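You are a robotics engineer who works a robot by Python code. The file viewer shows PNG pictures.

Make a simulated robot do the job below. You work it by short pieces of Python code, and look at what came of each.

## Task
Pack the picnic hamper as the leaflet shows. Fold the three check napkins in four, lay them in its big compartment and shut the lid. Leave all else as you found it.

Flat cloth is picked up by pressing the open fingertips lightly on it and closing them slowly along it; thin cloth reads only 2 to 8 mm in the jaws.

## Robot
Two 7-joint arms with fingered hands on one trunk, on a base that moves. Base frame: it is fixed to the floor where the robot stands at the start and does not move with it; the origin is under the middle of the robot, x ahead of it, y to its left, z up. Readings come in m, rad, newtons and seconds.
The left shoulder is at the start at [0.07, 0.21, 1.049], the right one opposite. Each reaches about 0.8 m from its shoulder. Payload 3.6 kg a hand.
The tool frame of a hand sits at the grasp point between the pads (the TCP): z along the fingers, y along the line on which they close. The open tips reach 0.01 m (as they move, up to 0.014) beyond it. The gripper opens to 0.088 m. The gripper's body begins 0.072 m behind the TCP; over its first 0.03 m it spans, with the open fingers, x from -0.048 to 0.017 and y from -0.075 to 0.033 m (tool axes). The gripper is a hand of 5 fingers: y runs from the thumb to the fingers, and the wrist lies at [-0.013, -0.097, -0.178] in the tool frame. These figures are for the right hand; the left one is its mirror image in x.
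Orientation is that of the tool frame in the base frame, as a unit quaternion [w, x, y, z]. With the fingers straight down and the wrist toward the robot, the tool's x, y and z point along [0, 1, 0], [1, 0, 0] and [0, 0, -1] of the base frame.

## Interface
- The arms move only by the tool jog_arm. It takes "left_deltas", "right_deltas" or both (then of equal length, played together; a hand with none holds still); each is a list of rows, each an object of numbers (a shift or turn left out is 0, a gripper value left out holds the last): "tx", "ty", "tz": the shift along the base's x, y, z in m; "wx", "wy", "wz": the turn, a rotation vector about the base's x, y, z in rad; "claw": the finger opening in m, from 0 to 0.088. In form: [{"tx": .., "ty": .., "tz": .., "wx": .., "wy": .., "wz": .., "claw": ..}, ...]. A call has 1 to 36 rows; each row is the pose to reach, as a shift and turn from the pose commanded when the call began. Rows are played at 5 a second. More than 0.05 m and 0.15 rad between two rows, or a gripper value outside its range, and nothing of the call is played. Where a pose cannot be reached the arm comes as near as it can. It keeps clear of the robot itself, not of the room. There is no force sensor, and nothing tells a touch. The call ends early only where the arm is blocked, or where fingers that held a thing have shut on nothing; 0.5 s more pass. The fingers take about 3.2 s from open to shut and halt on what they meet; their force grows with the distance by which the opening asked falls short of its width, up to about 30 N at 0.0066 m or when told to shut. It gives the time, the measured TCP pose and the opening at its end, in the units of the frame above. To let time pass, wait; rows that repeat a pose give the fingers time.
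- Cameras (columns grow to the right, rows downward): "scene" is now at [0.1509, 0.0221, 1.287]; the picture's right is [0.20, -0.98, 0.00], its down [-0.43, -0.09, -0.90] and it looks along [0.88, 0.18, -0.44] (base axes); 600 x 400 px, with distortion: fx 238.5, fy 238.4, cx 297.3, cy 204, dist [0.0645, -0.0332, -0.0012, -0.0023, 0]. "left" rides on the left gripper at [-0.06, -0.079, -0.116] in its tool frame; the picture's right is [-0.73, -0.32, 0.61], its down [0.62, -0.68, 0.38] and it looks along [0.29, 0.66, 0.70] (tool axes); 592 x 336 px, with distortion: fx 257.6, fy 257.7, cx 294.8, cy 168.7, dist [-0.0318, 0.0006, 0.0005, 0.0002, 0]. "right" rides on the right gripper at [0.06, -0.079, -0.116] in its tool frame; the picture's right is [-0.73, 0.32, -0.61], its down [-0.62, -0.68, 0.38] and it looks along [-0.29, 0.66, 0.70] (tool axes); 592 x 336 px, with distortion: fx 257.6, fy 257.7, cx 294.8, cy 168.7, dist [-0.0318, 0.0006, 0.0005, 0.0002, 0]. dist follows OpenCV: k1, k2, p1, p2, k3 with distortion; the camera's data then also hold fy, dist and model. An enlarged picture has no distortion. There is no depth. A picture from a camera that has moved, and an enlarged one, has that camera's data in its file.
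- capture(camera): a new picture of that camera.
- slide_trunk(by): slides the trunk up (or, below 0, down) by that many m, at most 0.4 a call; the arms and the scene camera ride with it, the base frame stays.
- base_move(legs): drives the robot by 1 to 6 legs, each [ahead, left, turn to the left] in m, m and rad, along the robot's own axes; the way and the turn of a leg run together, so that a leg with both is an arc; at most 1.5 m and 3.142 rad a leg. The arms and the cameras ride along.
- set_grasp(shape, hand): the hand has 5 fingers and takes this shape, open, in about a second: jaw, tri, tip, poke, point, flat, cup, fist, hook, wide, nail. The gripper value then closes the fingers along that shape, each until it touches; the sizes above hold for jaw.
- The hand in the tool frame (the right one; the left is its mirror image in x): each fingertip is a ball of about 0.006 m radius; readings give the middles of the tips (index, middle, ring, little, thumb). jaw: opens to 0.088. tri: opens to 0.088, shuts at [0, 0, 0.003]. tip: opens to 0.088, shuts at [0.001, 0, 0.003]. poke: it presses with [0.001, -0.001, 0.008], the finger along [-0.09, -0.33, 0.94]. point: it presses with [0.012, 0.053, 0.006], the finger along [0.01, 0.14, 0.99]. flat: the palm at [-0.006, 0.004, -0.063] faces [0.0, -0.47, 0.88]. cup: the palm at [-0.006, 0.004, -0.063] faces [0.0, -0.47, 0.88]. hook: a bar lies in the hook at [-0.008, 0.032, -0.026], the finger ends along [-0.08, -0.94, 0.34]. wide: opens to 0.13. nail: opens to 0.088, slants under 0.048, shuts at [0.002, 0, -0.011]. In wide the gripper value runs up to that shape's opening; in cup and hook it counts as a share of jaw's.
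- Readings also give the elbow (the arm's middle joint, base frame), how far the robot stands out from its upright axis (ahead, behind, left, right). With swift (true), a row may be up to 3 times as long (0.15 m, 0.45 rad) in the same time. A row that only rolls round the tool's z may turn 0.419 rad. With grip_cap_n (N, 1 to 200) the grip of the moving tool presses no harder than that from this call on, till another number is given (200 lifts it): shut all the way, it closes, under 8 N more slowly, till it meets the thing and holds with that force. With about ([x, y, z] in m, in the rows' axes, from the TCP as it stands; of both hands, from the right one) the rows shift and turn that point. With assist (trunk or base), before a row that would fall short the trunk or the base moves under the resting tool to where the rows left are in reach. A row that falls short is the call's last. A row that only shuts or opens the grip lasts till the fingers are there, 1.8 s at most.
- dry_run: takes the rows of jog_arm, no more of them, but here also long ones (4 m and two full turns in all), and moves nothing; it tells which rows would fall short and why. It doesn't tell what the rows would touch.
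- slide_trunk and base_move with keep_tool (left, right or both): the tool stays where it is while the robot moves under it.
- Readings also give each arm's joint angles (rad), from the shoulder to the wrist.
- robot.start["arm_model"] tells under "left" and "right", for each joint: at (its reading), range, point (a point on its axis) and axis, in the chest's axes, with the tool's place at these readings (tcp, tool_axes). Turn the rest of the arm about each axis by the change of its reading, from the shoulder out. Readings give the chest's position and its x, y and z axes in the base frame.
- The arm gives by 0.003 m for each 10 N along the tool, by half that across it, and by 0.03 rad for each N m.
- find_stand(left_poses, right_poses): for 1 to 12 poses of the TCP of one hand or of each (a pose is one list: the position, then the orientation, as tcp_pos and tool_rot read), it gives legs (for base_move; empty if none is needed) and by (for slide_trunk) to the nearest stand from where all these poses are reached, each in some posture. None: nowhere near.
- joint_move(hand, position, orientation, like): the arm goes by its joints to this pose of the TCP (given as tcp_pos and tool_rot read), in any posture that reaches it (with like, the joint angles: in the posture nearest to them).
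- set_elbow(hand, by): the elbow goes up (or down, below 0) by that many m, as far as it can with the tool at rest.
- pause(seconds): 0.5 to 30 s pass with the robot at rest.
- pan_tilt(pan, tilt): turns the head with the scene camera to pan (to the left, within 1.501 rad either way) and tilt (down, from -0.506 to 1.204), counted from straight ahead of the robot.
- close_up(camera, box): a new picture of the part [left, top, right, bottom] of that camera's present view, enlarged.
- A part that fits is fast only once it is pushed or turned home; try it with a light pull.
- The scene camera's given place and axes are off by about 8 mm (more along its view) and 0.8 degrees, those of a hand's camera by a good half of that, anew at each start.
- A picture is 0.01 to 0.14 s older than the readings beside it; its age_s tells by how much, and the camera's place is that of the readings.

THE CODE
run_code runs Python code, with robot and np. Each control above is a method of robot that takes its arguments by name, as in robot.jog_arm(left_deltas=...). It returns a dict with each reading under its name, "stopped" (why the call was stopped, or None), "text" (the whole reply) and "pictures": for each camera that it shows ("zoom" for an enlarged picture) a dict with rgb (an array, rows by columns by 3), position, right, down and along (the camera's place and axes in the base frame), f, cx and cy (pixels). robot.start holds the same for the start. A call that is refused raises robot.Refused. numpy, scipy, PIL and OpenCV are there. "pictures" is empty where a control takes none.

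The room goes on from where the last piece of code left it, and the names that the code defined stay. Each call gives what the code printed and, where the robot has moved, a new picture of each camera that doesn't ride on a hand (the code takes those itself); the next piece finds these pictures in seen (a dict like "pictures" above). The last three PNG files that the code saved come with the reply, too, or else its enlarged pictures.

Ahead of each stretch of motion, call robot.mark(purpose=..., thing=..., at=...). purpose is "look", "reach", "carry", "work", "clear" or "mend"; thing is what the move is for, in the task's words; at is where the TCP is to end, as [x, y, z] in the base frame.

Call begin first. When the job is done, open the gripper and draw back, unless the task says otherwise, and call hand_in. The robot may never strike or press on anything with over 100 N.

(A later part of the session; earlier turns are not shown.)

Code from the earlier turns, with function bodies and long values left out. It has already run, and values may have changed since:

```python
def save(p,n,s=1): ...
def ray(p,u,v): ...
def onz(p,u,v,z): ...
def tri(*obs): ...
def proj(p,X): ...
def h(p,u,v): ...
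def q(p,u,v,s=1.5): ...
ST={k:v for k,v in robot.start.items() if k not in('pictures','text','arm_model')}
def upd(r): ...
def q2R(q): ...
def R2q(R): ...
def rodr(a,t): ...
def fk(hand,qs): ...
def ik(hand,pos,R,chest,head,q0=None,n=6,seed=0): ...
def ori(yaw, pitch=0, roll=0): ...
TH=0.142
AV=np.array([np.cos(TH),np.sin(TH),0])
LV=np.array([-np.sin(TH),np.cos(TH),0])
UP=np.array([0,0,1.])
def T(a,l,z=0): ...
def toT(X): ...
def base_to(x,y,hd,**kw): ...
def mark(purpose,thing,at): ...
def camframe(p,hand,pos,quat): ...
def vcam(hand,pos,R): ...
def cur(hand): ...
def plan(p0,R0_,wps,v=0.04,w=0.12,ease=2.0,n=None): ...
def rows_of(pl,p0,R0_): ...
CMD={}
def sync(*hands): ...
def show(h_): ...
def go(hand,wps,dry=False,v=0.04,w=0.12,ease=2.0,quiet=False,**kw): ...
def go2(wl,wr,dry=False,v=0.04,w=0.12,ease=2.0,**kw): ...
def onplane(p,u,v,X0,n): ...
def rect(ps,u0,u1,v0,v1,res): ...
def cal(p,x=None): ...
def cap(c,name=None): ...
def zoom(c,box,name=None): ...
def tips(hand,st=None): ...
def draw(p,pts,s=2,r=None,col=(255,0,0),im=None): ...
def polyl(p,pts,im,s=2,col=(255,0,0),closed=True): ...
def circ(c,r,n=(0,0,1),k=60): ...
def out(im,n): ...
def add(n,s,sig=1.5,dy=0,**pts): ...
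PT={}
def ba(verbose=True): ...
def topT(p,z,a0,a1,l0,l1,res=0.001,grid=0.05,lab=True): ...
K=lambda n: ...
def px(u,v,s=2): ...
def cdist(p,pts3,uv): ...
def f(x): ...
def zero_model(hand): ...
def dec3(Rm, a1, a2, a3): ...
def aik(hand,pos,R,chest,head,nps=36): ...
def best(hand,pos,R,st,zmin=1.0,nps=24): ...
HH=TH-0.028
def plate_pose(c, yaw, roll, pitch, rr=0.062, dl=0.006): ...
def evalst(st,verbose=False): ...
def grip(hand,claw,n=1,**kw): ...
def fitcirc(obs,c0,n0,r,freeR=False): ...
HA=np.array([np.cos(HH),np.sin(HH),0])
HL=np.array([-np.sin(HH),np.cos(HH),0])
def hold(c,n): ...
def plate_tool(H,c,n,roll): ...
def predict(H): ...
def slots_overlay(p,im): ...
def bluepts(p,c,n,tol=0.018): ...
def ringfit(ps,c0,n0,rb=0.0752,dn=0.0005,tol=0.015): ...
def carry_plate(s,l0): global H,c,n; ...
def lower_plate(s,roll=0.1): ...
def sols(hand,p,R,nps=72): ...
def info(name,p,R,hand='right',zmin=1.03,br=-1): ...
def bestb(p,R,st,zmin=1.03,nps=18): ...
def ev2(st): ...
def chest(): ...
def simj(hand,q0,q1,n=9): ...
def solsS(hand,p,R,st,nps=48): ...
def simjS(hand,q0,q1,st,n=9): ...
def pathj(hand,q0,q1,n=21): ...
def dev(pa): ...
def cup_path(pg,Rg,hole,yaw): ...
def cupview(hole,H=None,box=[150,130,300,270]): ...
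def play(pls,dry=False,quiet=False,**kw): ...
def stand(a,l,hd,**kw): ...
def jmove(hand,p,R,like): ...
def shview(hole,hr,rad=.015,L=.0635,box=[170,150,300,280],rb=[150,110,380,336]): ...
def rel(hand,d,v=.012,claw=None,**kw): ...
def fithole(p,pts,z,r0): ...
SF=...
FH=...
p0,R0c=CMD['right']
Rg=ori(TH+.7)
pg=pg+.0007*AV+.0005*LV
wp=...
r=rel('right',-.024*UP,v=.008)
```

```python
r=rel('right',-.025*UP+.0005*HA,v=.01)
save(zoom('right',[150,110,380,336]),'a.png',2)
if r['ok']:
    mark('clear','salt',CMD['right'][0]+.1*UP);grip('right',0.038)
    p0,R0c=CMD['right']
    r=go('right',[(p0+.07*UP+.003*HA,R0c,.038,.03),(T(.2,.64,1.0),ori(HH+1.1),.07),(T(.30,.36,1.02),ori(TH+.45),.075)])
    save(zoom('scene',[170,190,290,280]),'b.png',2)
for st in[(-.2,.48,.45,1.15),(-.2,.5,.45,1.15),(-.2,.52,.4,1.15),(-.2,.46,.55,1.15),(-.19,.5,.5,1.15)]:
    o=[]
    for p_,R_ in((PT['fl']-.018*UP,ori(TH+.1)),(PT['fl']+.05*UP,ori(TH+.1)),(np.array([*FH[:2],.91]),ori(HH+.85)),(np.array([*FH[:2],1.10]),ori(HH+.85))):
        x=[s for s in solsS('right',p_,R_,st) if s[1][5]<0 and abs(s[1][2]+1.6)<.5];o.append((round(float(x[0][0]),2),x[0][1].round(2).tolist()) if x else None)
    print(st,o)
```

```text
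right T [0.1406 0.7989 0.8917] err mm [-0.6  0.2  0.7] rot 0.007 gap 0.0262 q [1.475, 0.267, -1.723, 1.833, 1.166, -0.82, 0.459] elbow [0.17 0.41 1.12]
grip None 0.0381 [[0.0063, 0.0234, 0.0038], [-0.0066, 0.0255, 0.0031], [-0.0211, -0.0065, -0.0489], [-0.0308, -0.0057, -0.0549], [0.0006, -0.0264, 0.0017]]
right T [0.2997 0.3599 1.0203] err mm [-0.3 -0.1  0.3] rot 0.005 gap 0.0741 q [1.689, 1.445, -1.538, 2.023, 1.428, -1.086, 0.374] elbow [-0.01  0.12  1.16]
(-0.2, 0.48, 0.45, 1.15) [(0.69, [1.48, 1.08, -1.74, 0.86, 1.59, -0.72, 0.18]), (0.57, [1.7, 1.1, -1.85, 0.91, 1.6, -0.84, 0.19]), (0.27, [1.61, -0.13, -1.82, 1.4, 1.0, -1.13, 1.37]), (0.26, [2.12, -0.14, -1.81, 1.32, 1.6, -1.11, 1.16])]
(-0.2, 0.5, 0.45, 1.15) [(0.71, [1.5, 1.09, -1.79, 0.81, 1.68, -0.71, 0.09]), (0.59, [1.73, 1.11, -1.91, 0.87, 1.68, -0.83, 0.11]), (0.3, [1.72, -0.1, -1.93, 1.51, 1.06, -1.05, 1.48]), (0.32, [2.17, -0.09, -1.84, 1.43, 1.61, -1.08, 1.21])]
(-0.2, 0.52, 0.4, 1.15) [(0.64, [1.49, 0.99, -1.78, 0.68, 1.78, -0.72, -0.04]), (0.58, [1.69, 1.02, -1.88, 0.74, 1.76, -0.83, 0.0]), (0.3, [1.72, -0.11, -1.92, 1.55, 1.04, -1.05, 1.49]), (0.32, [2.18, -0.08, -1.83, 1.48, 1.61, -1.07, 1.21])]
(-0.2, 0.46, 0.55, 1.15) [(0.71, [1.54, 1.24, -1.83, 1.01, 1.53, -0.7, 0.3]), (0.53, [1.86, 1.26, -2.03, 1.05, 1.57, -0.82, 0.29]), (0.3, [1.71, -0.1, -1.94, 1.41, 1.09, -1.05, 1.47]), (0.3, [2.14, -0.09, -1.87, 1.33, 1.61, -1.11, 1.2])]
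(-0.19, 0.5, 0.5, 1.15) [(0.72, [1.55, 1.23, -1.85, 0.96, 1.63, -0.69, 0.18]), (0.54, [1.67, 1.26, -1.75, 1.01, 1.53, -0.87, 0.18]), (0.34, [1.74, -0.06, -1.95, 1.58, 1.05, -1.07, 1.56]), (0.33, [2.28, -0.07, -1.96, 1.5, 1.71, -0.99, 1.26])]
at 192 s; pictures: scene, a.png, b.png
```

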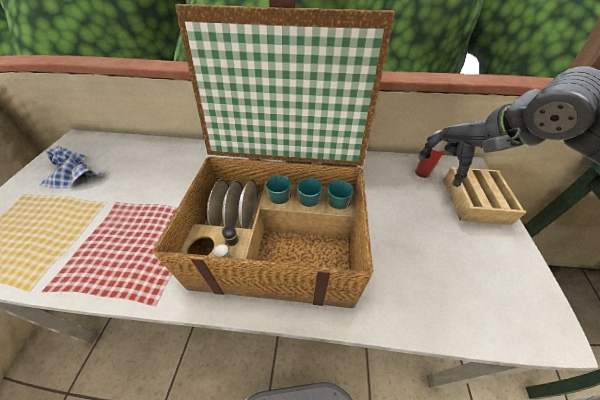

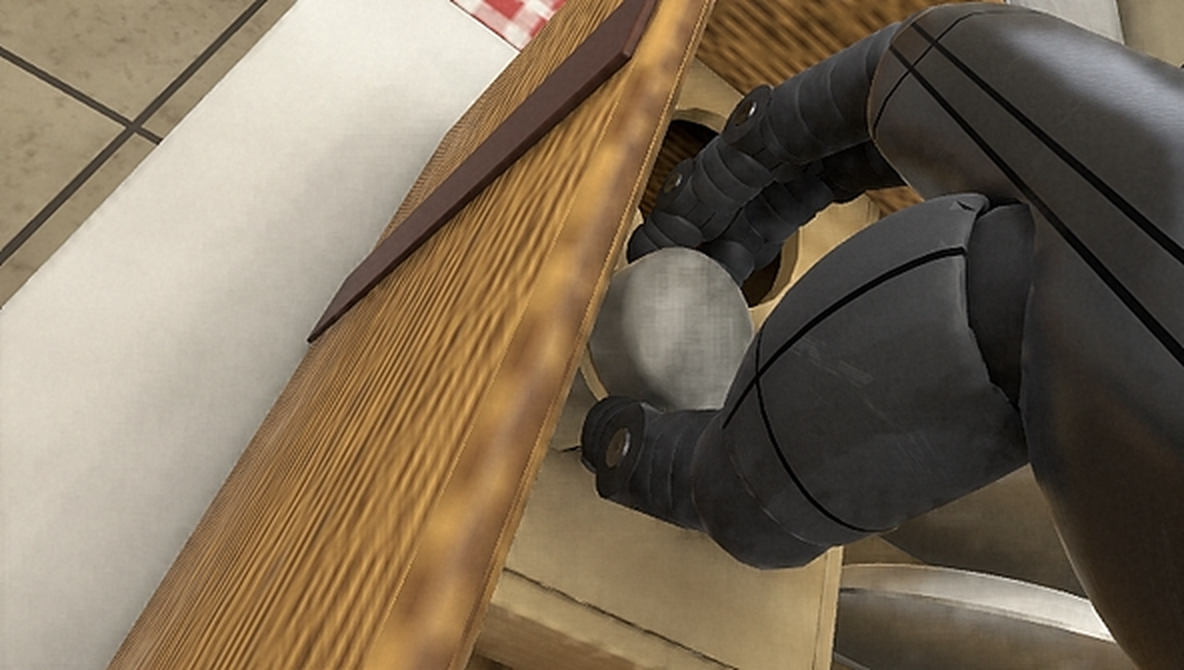

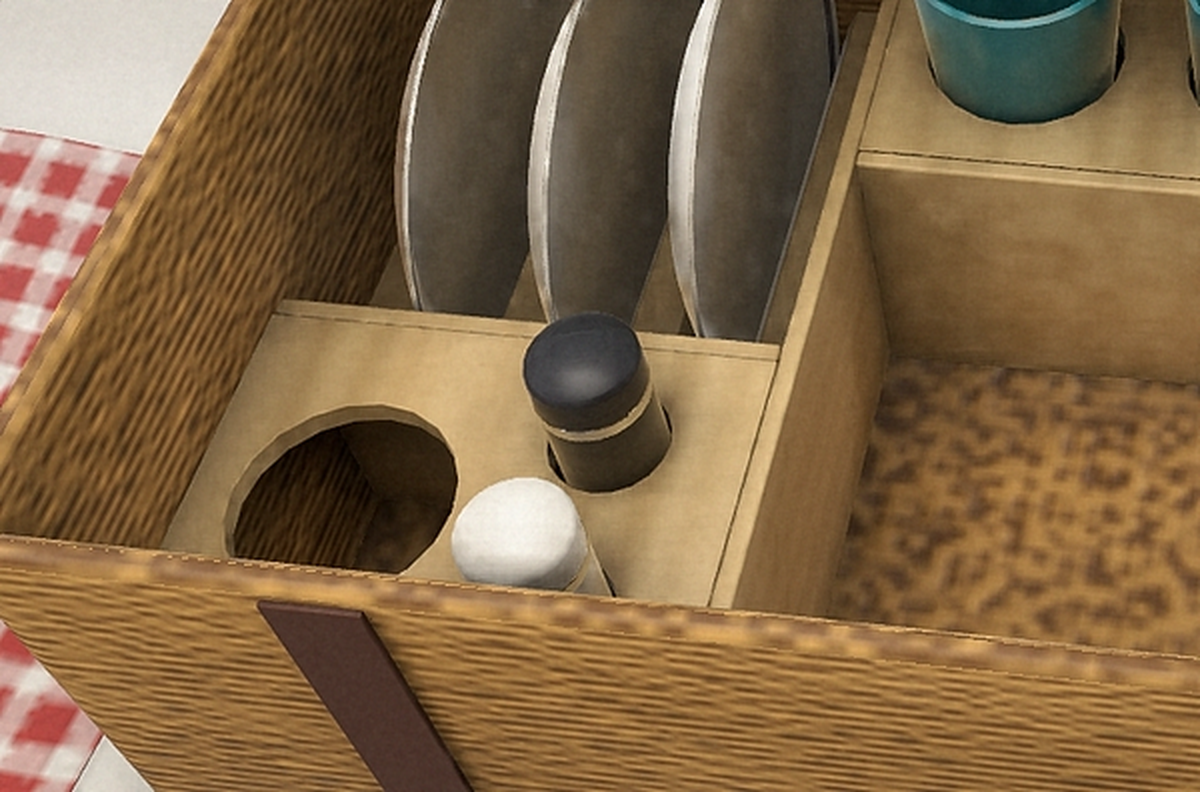

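```python
pg=PT['fl'].copy();pg[2]=.899;Rg=ori(TH+.25)
mark('reach','flask',pg)
stand(-.2,.5,.45);upd(robot.pan_tilt(pan=-0.35,tilt=0.8));show('right')
wp=[(T(.5,.28,1.0),ori(TH+.4),.075),(pg+.065*UP,Rg,.075)]
r=go('right',wp+[(pg,Rg)],dry=True)
if 'every row' in r['text']:
    r=go('right',wp)
    p=zoom('right',[100,150,330,336],'R19');im=draw(p,[PT['fl']]);polyl(p,circ([*pg[:2],.752],.027),im);polyl(p,circ([*pg[:2],.907],.027),im);polyl(p,circ([*pg[:2],.913],.022),im);out(im,'b.png')
```

```text
base None [0.4104, 0.3115, 0.589] [-0.2006  0.4949]
right T [0.3838 0.4038 1.02  ] err mm [-0.8  0.9  0.6] rot 0.002 gap 0.0741 q [1.689, 1.445, -1.538, 2.025, 1.426, -1.089, 0.375] elbow [0.15 0.1  1.16]
dry 12 rows: every row is in reach
right fingertips at the last pose, as now bent (base frame): [[1.277, 0.175, 0.897], [1.283, 0.162, 0.897], [1.242, 0.13, 0.946], [1.245, 0.12, 0.952], [1.199, 0.135, 0.897]]
right T [0.5969 0.2186 0.9637] err mm [-1.2 -0.1 -0.3] rot 0.005 gap 0.0741 q [1.548, 1.126, -1.557, 0.819, 1.642, -0.916, -0.131] elbow [0.21 0.17 1.15]
at 198 s; pictures: scene, b.png
```

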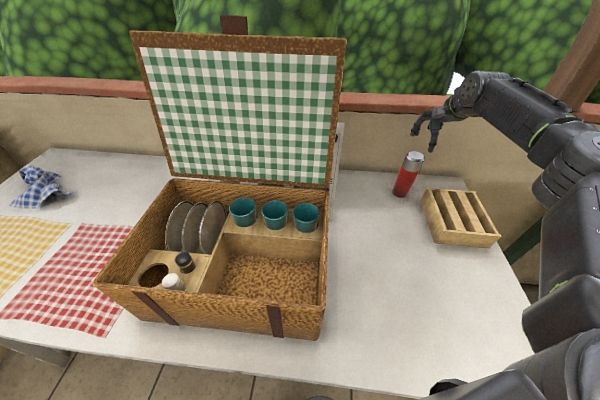

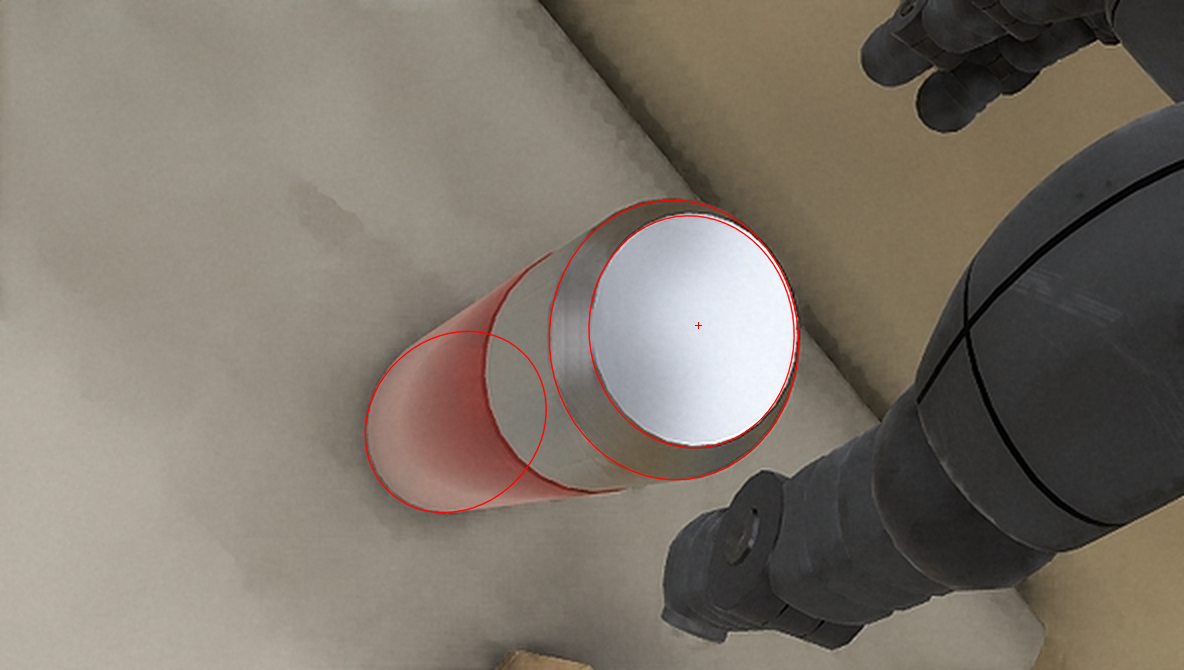

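```python
pg=pg+.001*AV
r=go('right',[(pg,Rg,.072)],v=.025)
if r['ok']:
    grip('right',0.04,grip_cap_n=20)
    save(zoom('right',[130,110,380,336]),'c.png',2)
    if .044<ST['right_finger_gap']<.058:
        Rp=ori(HH+.65);top=np.array([*FH[:2],0])-.0007*HL
        wp=[(pg+.06*UP-.01*AV,Rg),(T(.45,.27,1.05),ori(TH+.4)),(T(.28,.42,1.11),ori(TH+.55)),(T(.19,.70,1.115),Rp),(top+1.09*UP,Rp),(top+1.03*UP,Rp)]
        r=go('right',wp+[(top+.91*UP,Rp)],dry=True)
        if 'every row' in r['text']:
            mark('carry','flask',top+.911*UP);r=go('right',wp,v=.035)
shview(FH,.030,rad=.027,L=.147,box=[70,150,230,310],rb=[110,110,380,336])
```

```text
right T [0.5985 0.2191 0.8996] err mm [-0.6  0.4  0.6] rot 0.005 gap 0.0711 q [1.384, 1.087, -1.522, 0.754, 1.705, -0.787, -0.185] elbow [0.22 0.18 1.12]
grip None 0.0449 [[0.0078, 0.0294, 0.0044], [-0.0066, 0.0303, 0.0033], [-0.0209, -0.0049, -0.0518], [-0.0308, -0.0059, -0.0562], [-0.0003, -0.0298, 0.0034]]
dry 31 rows: right hand would fall short: row 20, 21, 22, 23, 24, 25, 26, 27, 28, 29, 30, 31 (row 20: joint 2, 6 at its end (1 is at the shoulder); short by 0.012 m and 0.0 rad; another posture of the arm reaches the last pose; with assist the robot looks for a place from which the rows are in reach)
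right fingertips at the last pose, as now bent (base frame): [[0.738, 0.755, 0.907], [0.749, 0.744, 0.908], [0.732, 0.709, 0.963], [0.738, 0.702, 0.967], [0.7, 0.708, 0.907]]
at 200 s; pictures: scene, c.png, a.png, b.png
```

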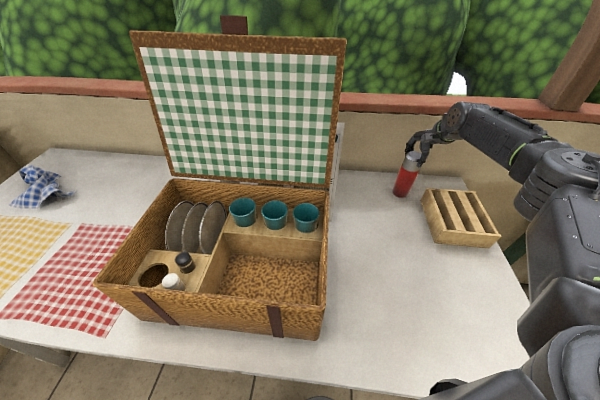

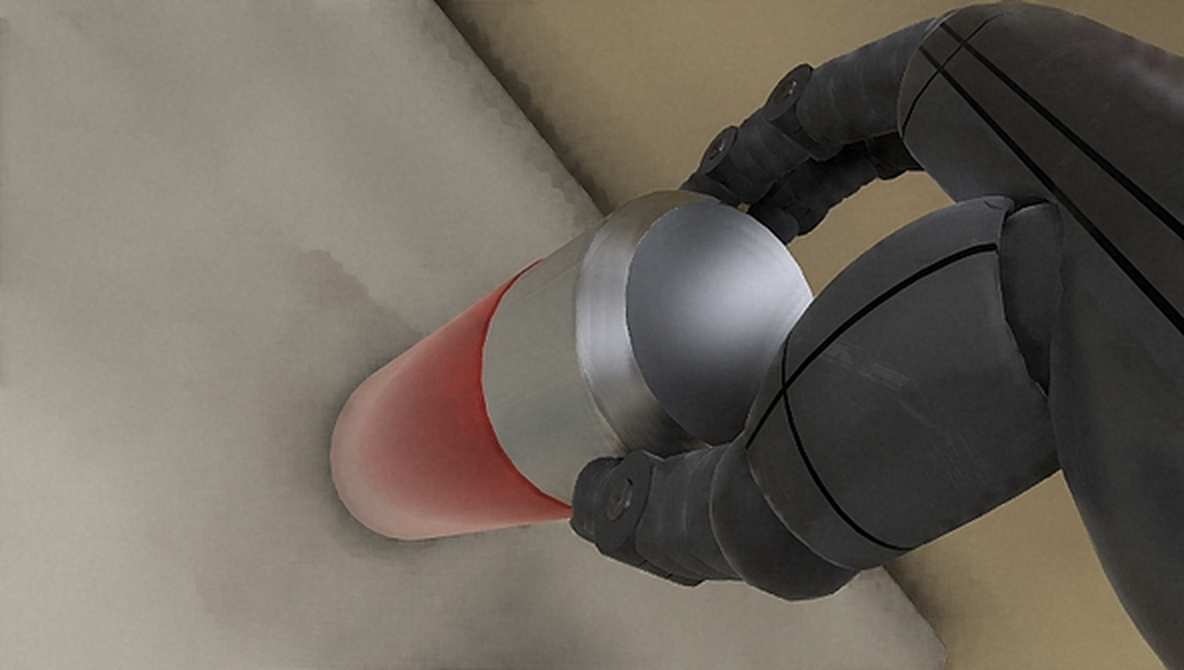

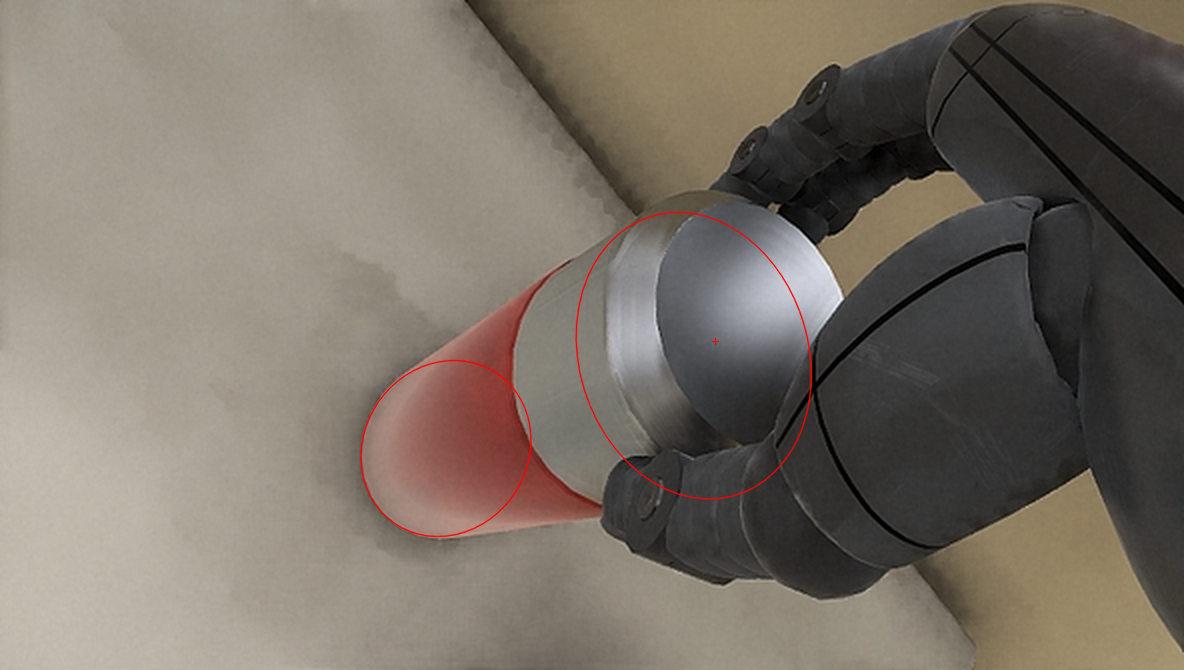

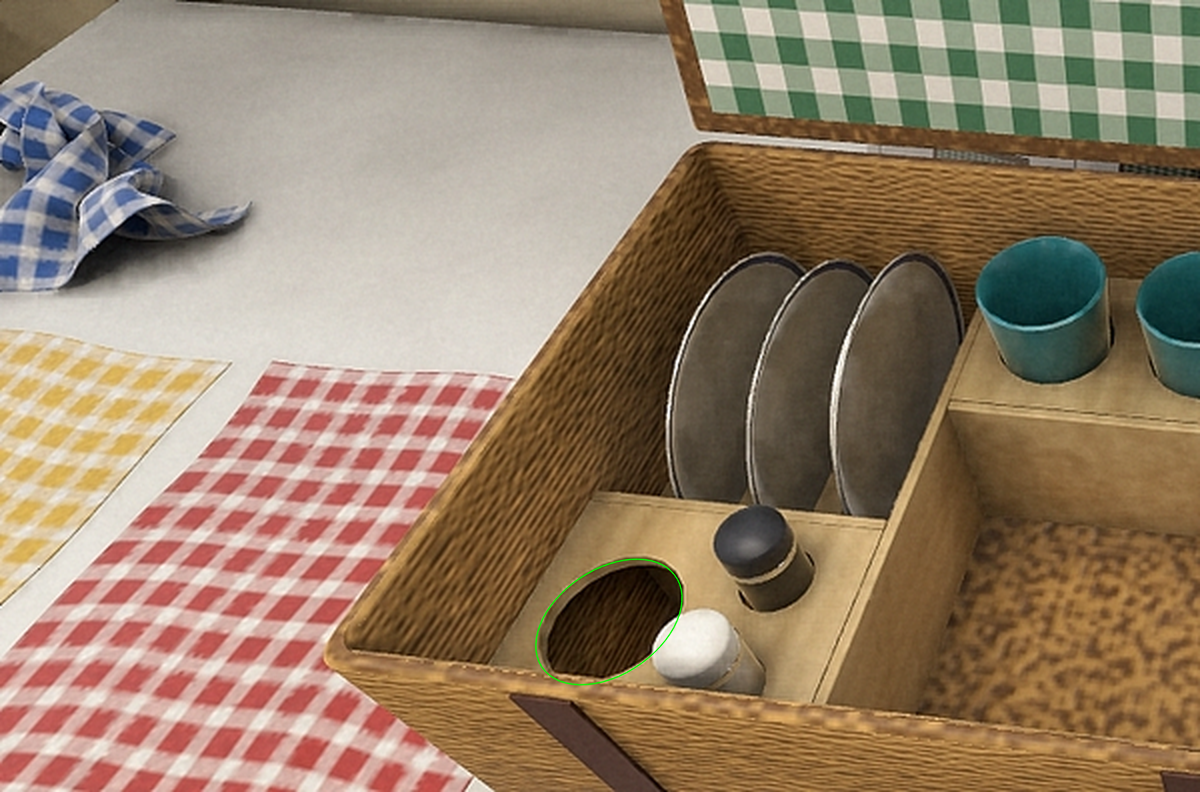

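```python
mark('carry','flask',top+.911*UP)
r=upd(robot.slide_trunk(by=0.12));sync();show('right')
wp=[(T(.47,.29,1.05),ori(TH+.4)),(T(.30,.44,1.10),ori(TH+.55)),(T(.20,.70,1.11),Rp),(top+1.09*UP,Rp),(top+1.03*UP,Rp)]
r=go('right',wp+[(top+.91*UP,Rp)],dry=True)
save(zoom('right',[130,110,380,336]),'c.png',2)
```

```text
right T [0.5991 0.2184 1.0182] err mm [0. 0. 0.] rot 0.0 gap 0.0425 q [1.398, 1.089, -1.557, 0.756, 1.724, -0.778, -0.187] elbow [0.22 0.18 1.24]
dry 28 rows: every row is in reach
right fingertips at the last pose, as now bent (base frame): [[0.739, 0.755, 0.907], [0.749, 0.744, 0.908], [0.734, 0.711, 0.966], [0.741, 0.703, 0.97], [0.7, 0.708, 0.908]]
at 203 s; pictures: scene, c.png
```

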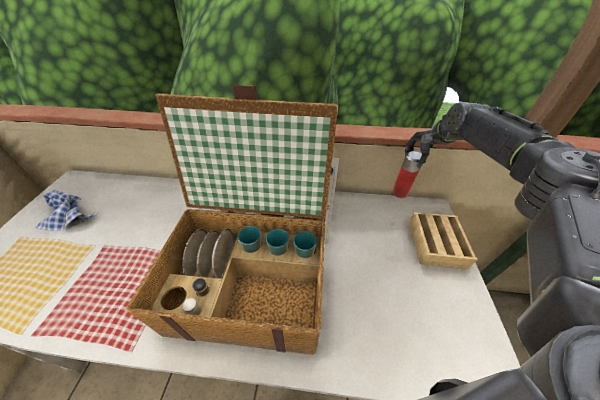

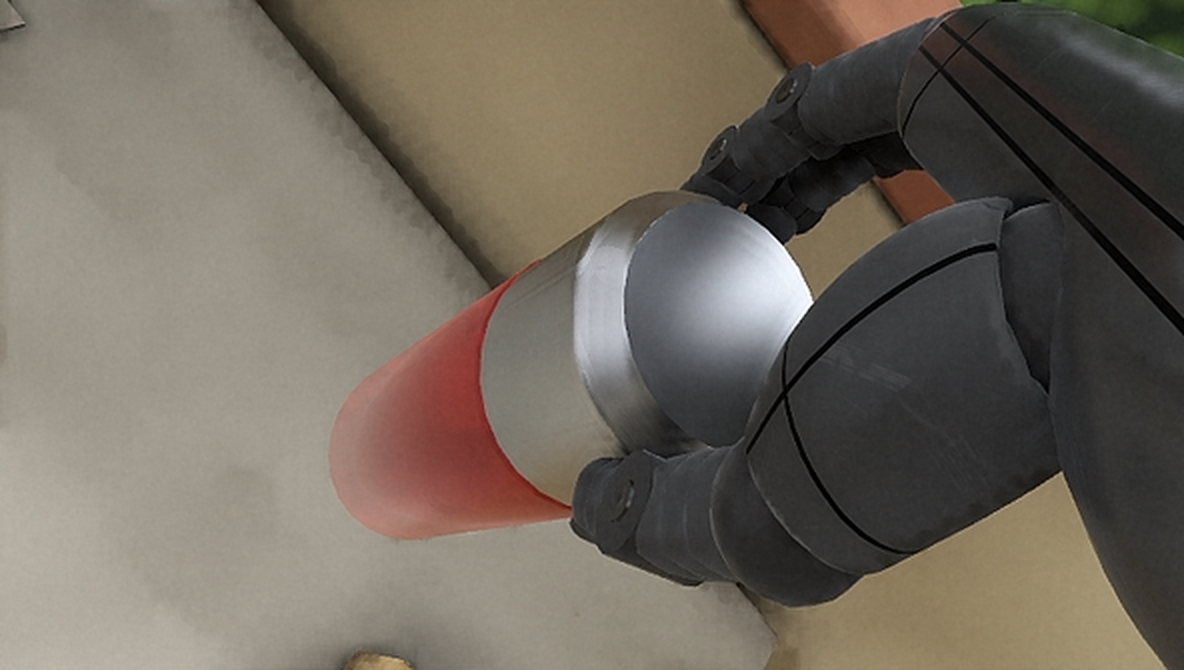

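```python
r=go('right',wp,v=.035)
shview(FH,.030,rad=.027,L=.147,box=[100,190,240,330],rb=[110,110,380,336])
```

```text
right T [0.1672 0.864  1.0311] err mm [-0.7  1.   1.1] rot 0.009 gap 0.0439 q [1.571, -0.103, -1.758, 1.485, 0.925, -1.323, 1.567] elbow [0.2  0.52 1.26]
at 209 s; pictures: scene, a.png, b.png
```

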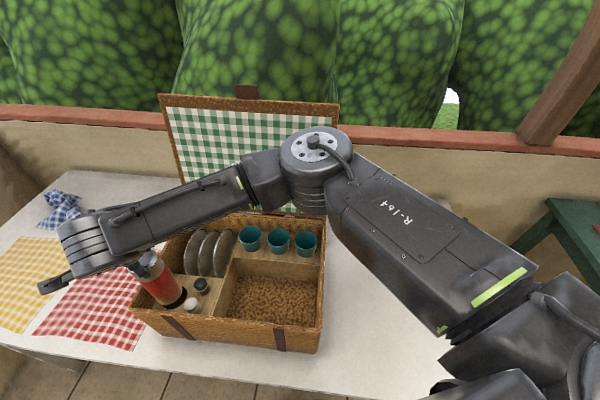

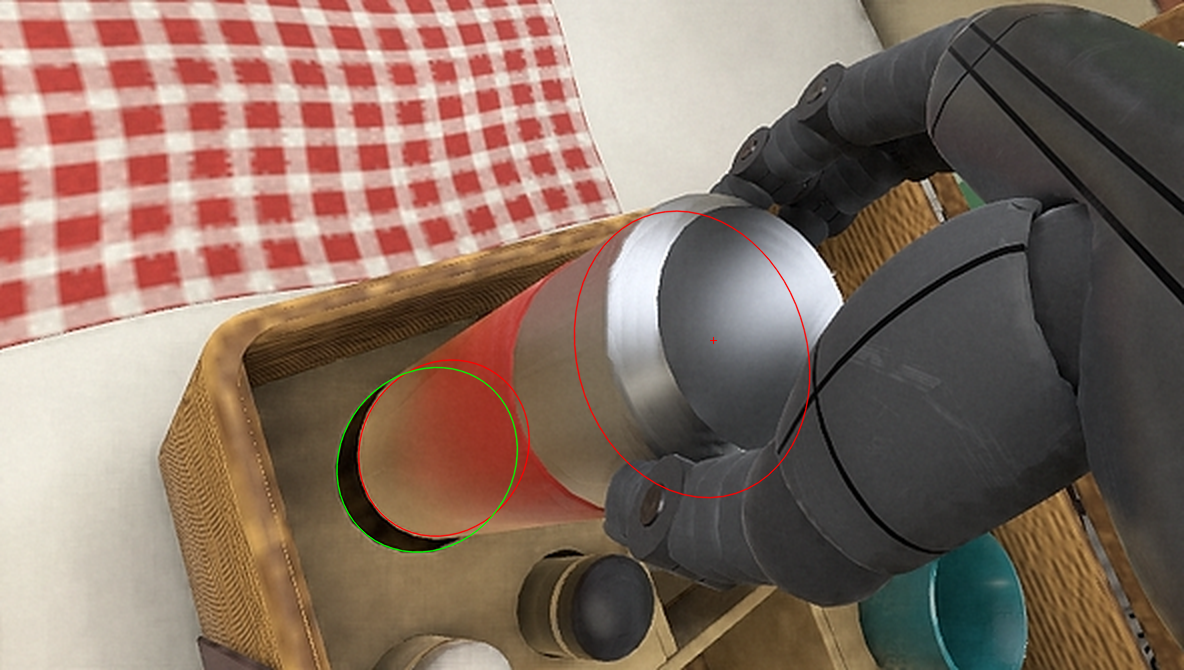

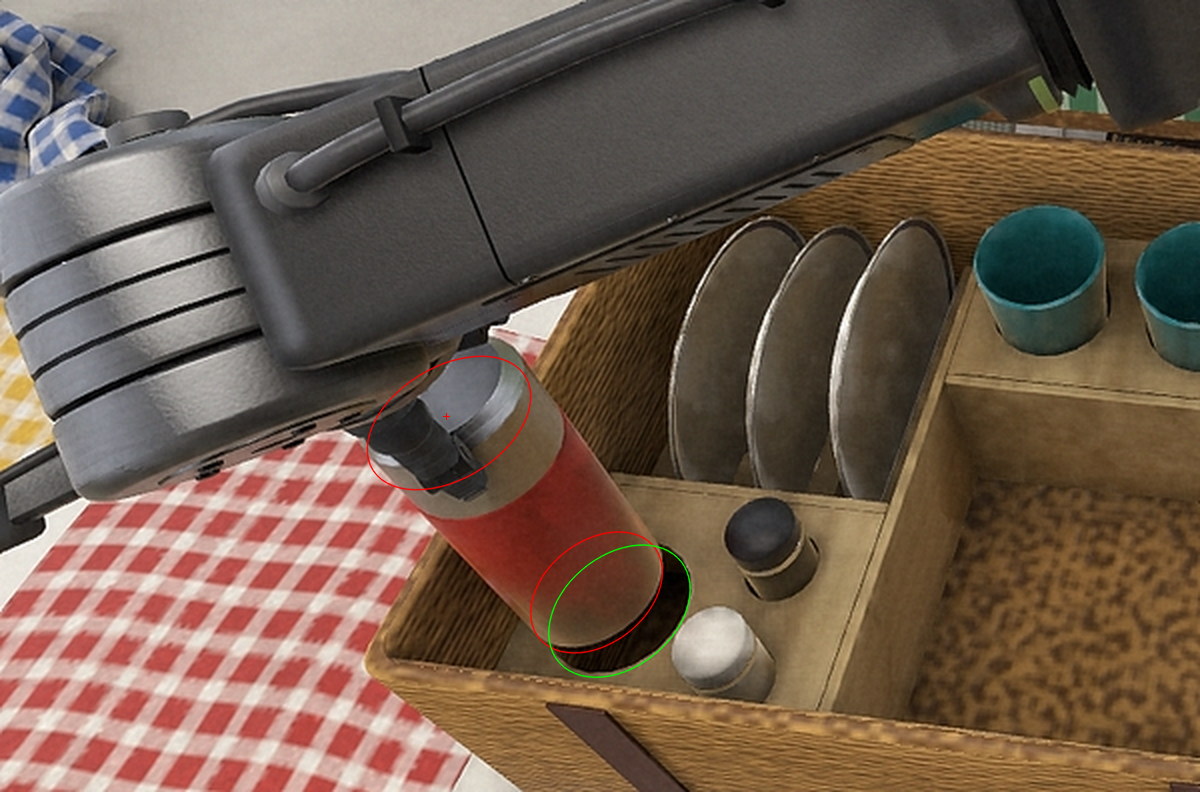

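```python
p0,R0c=CMD['right']
r=go('right',[(p0-.035*UP-.0005*HL,R0c,None,.01)],v=.01)
shview(FH,.030,rad=.027,L=.147,box=[100,190,240,330],rb=[110,110,380,336])
print(ST['right_finger_gap'],ST['right_fingertips'])
```

```text
right T [0.1673 0.8633 0.9969] err mm [-0.5  0.8  1.9] rot 0.006 gap 0.0439 q [1.461, -0.106, -1.758, 1.456, 0.813, -1.325, 1.56] elbow [0.2  0.52 1.23]
0.0439 [[0.0068, 0.0285, 0.0032], [-0.0079, 0.0303, 0.0032], [-0.0209, -0.004, -0.055], [-0.0306, -0.0037, -0.058], [-0.0012, -0.0297, 0.0018]]
at 211 s; pictures: scene, a.png, b.png
```

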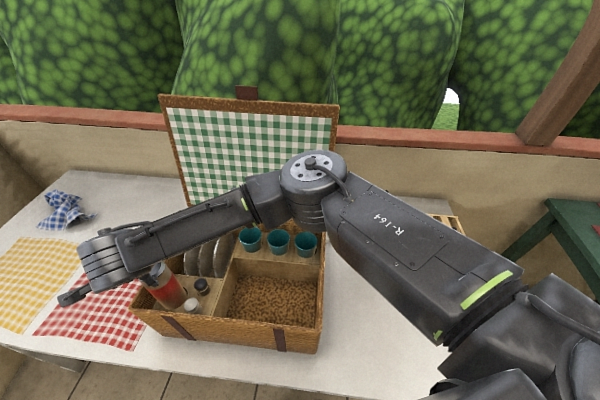

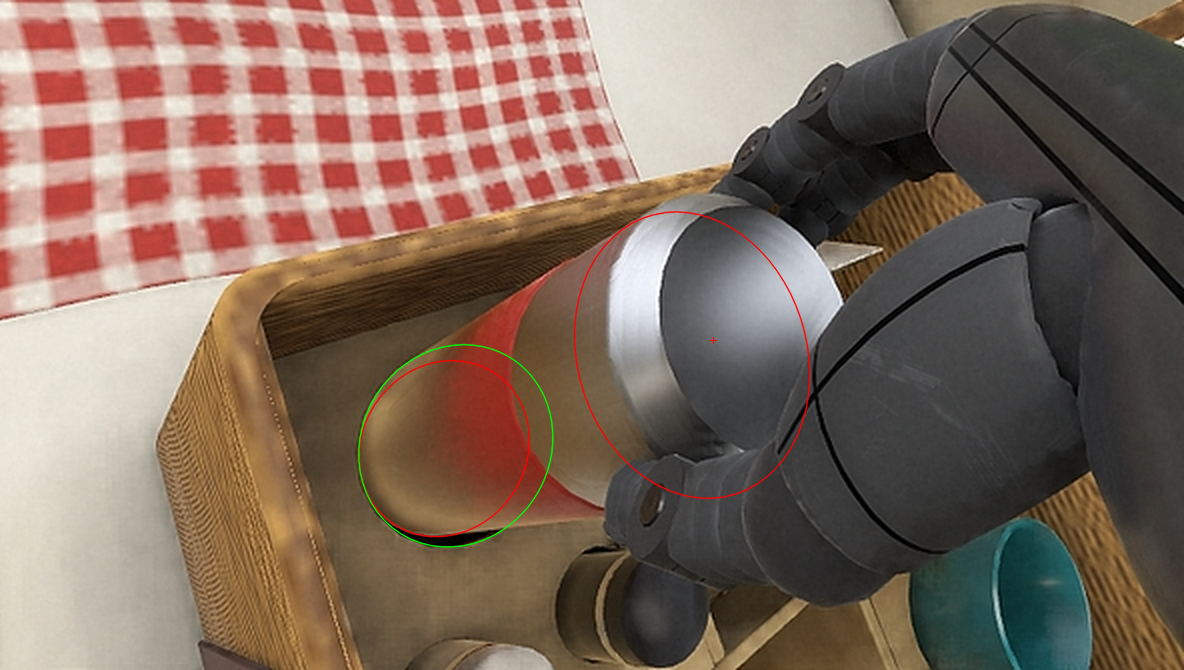

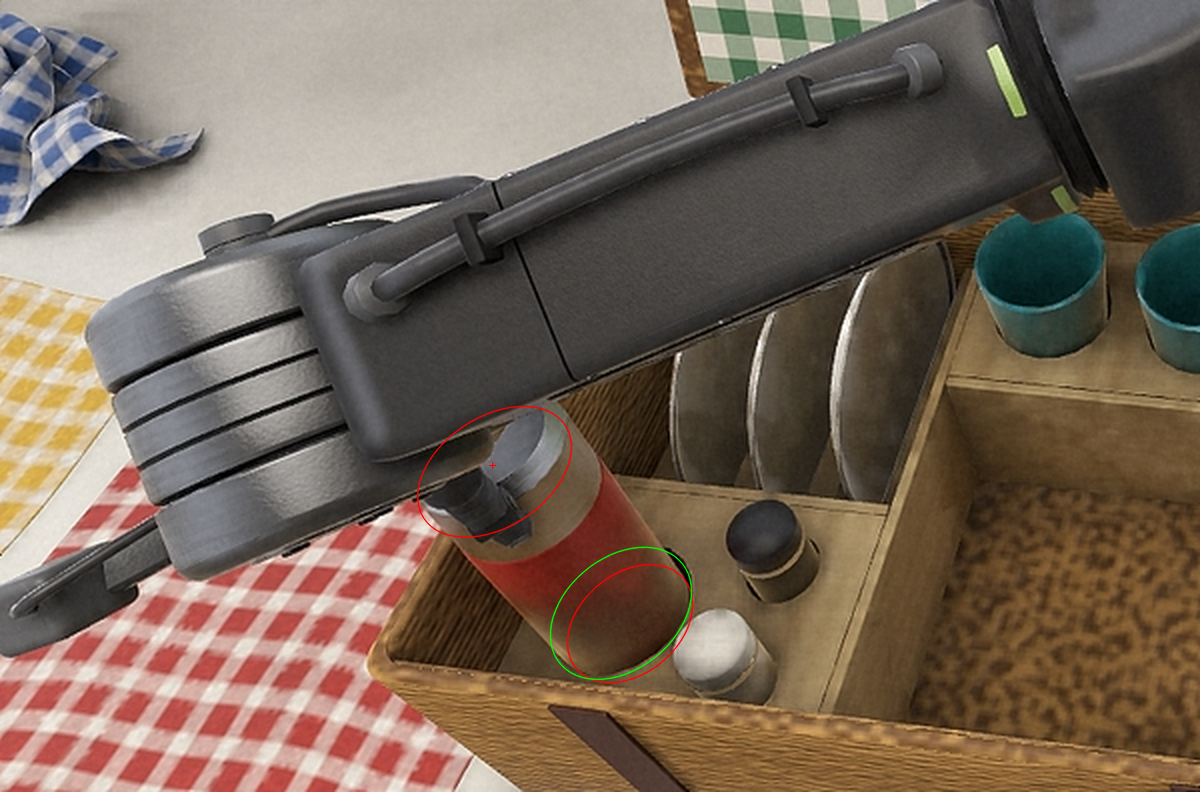

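```python
p0,R0c=CMD['right']
r=go('right',[(np.array([p0[0],p0[1],.9115])-.001*HL,R0c)],v=.018)
save(zoom('right',[110,110,380,336]),'a.png',2)
if r['ok']:
    mark('clear','flask',CMD['right'][0]+.1*UP);grip('right',0.06)
    save(zoom('right',[110,110,380,336]),'b.png',2)
    p0,R0c=CMD['right']
    r=go('right',[(p0+.05*UP,R0c,.06,.025),(T(.17,.74,1.04),ori(HH+.5),.06)])
    save(zoom('scene',[110,190,340,360]),'c.png',2)
```

```text
right T [0.167  0.8621 0.9126] err mm [-0.7  0.5  1.1] rot 0.006 gap 0.0439 q [1.182, -0.117, -1.71, 1.325, 0.552, -1.283, 1.489] elbow [0.17 0.52 1.15]
grip None 0.0615 [[0.0071, 0.0364, 0.0042], [-0.0078, 0.0361, 0.0043], [-0.021, -0.0054, -0.0474], [-0.0309, -0.0066, -0.0532], [0.0001, -0.0371, 0.0025]]
right T [0.1692 0.741  1.0416] err mm [-1.   0.9  1.6] rot 0.008 gap 0.0615 q [1.796, 0.154, -1.932, 1.998, 0.997, -1.374, 1.963] elbow [0.23 0.45 1.33]
at 217 s; pictures: scene, a.png, b.png, c.png
```

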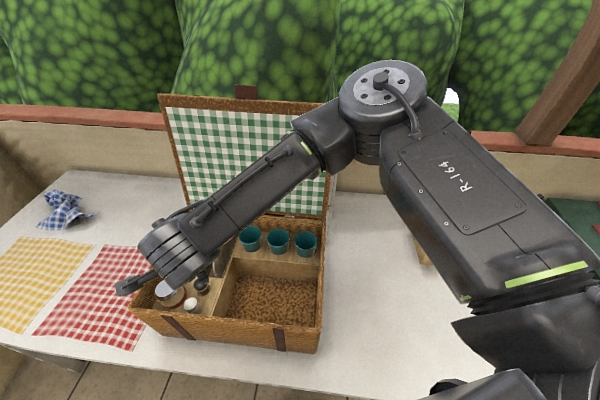

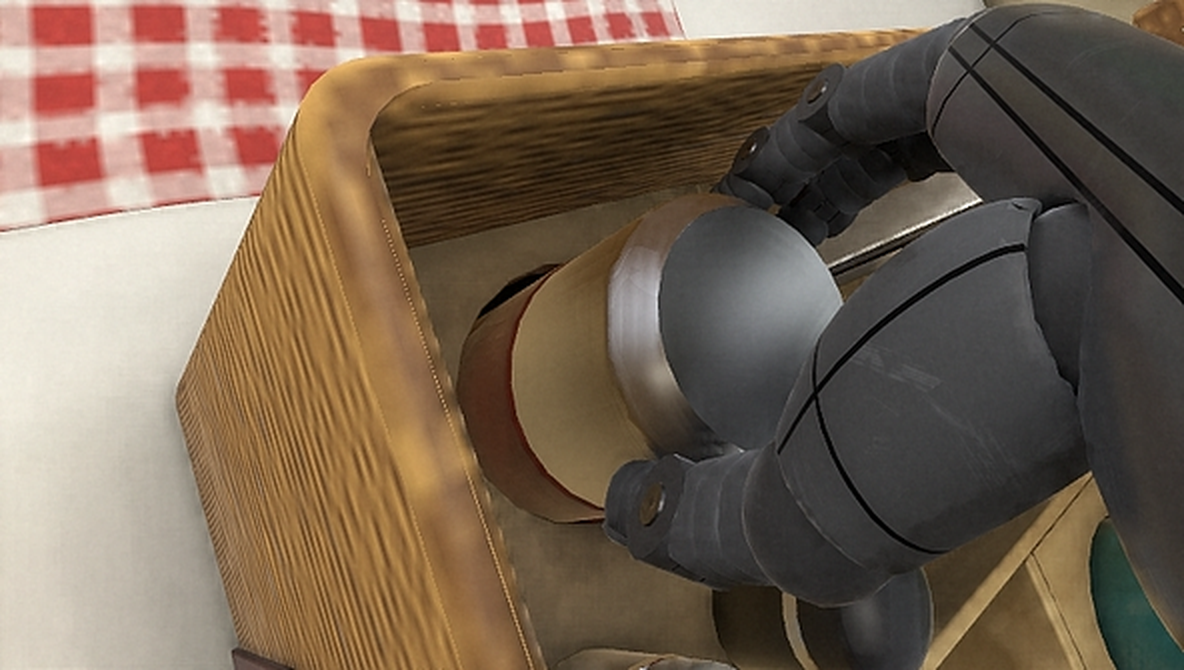

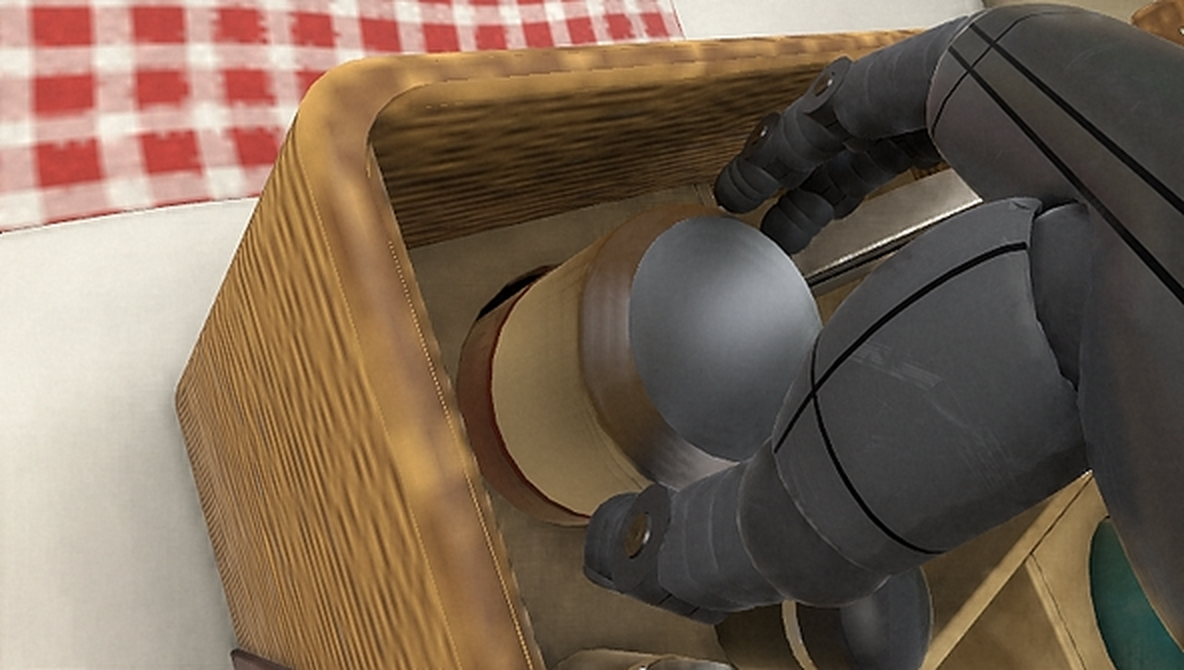

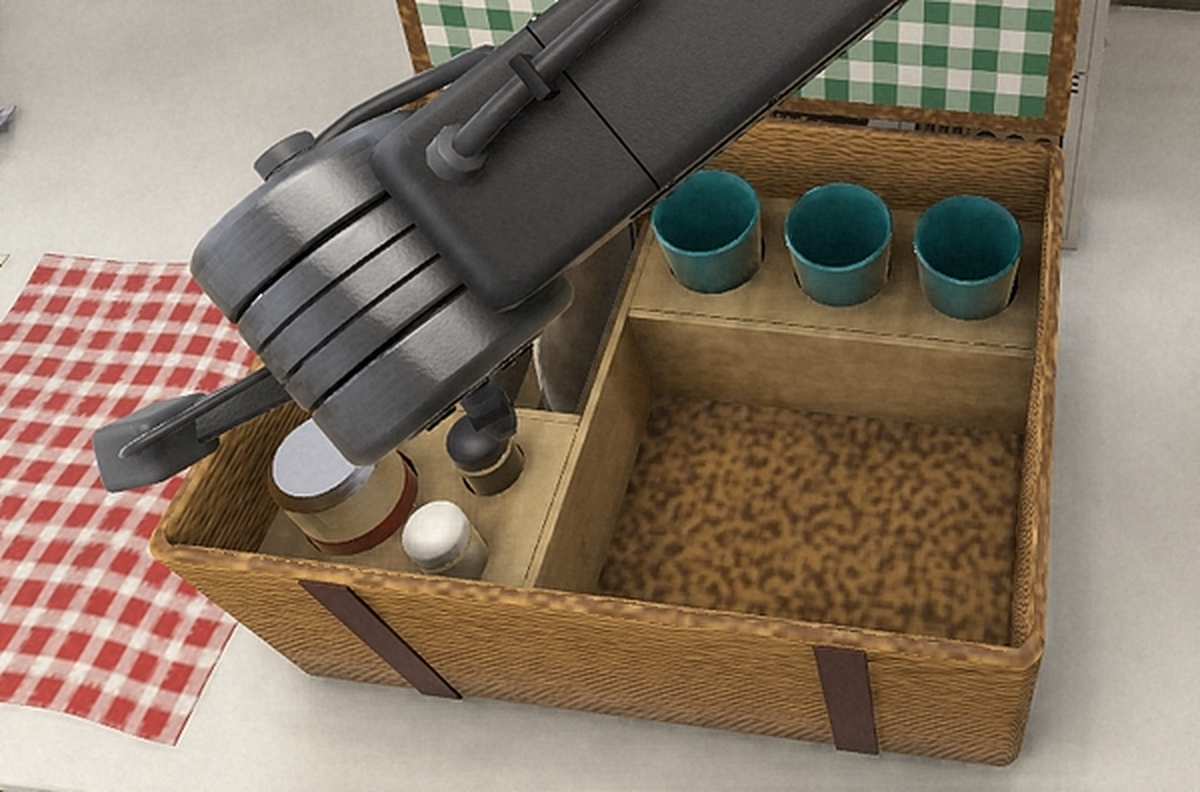

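```python
mark('look','napkins',cur('right')[0])
upd(robot.pan_tilt(pan=0.75,tilt=0.6))
p=cap('scene','S20');save(p,'a.png',2)
out(topT(p,0.752,-.3,.8,.8,2.1,0.0013,0.1),'b.png')
out(topT(p,0.0,-1.5,1.0,0.3,2.8,0.003,0.25),'c.png')
```

```text
at 218 s; pictures: scene, a.png, b.png, c.png
```

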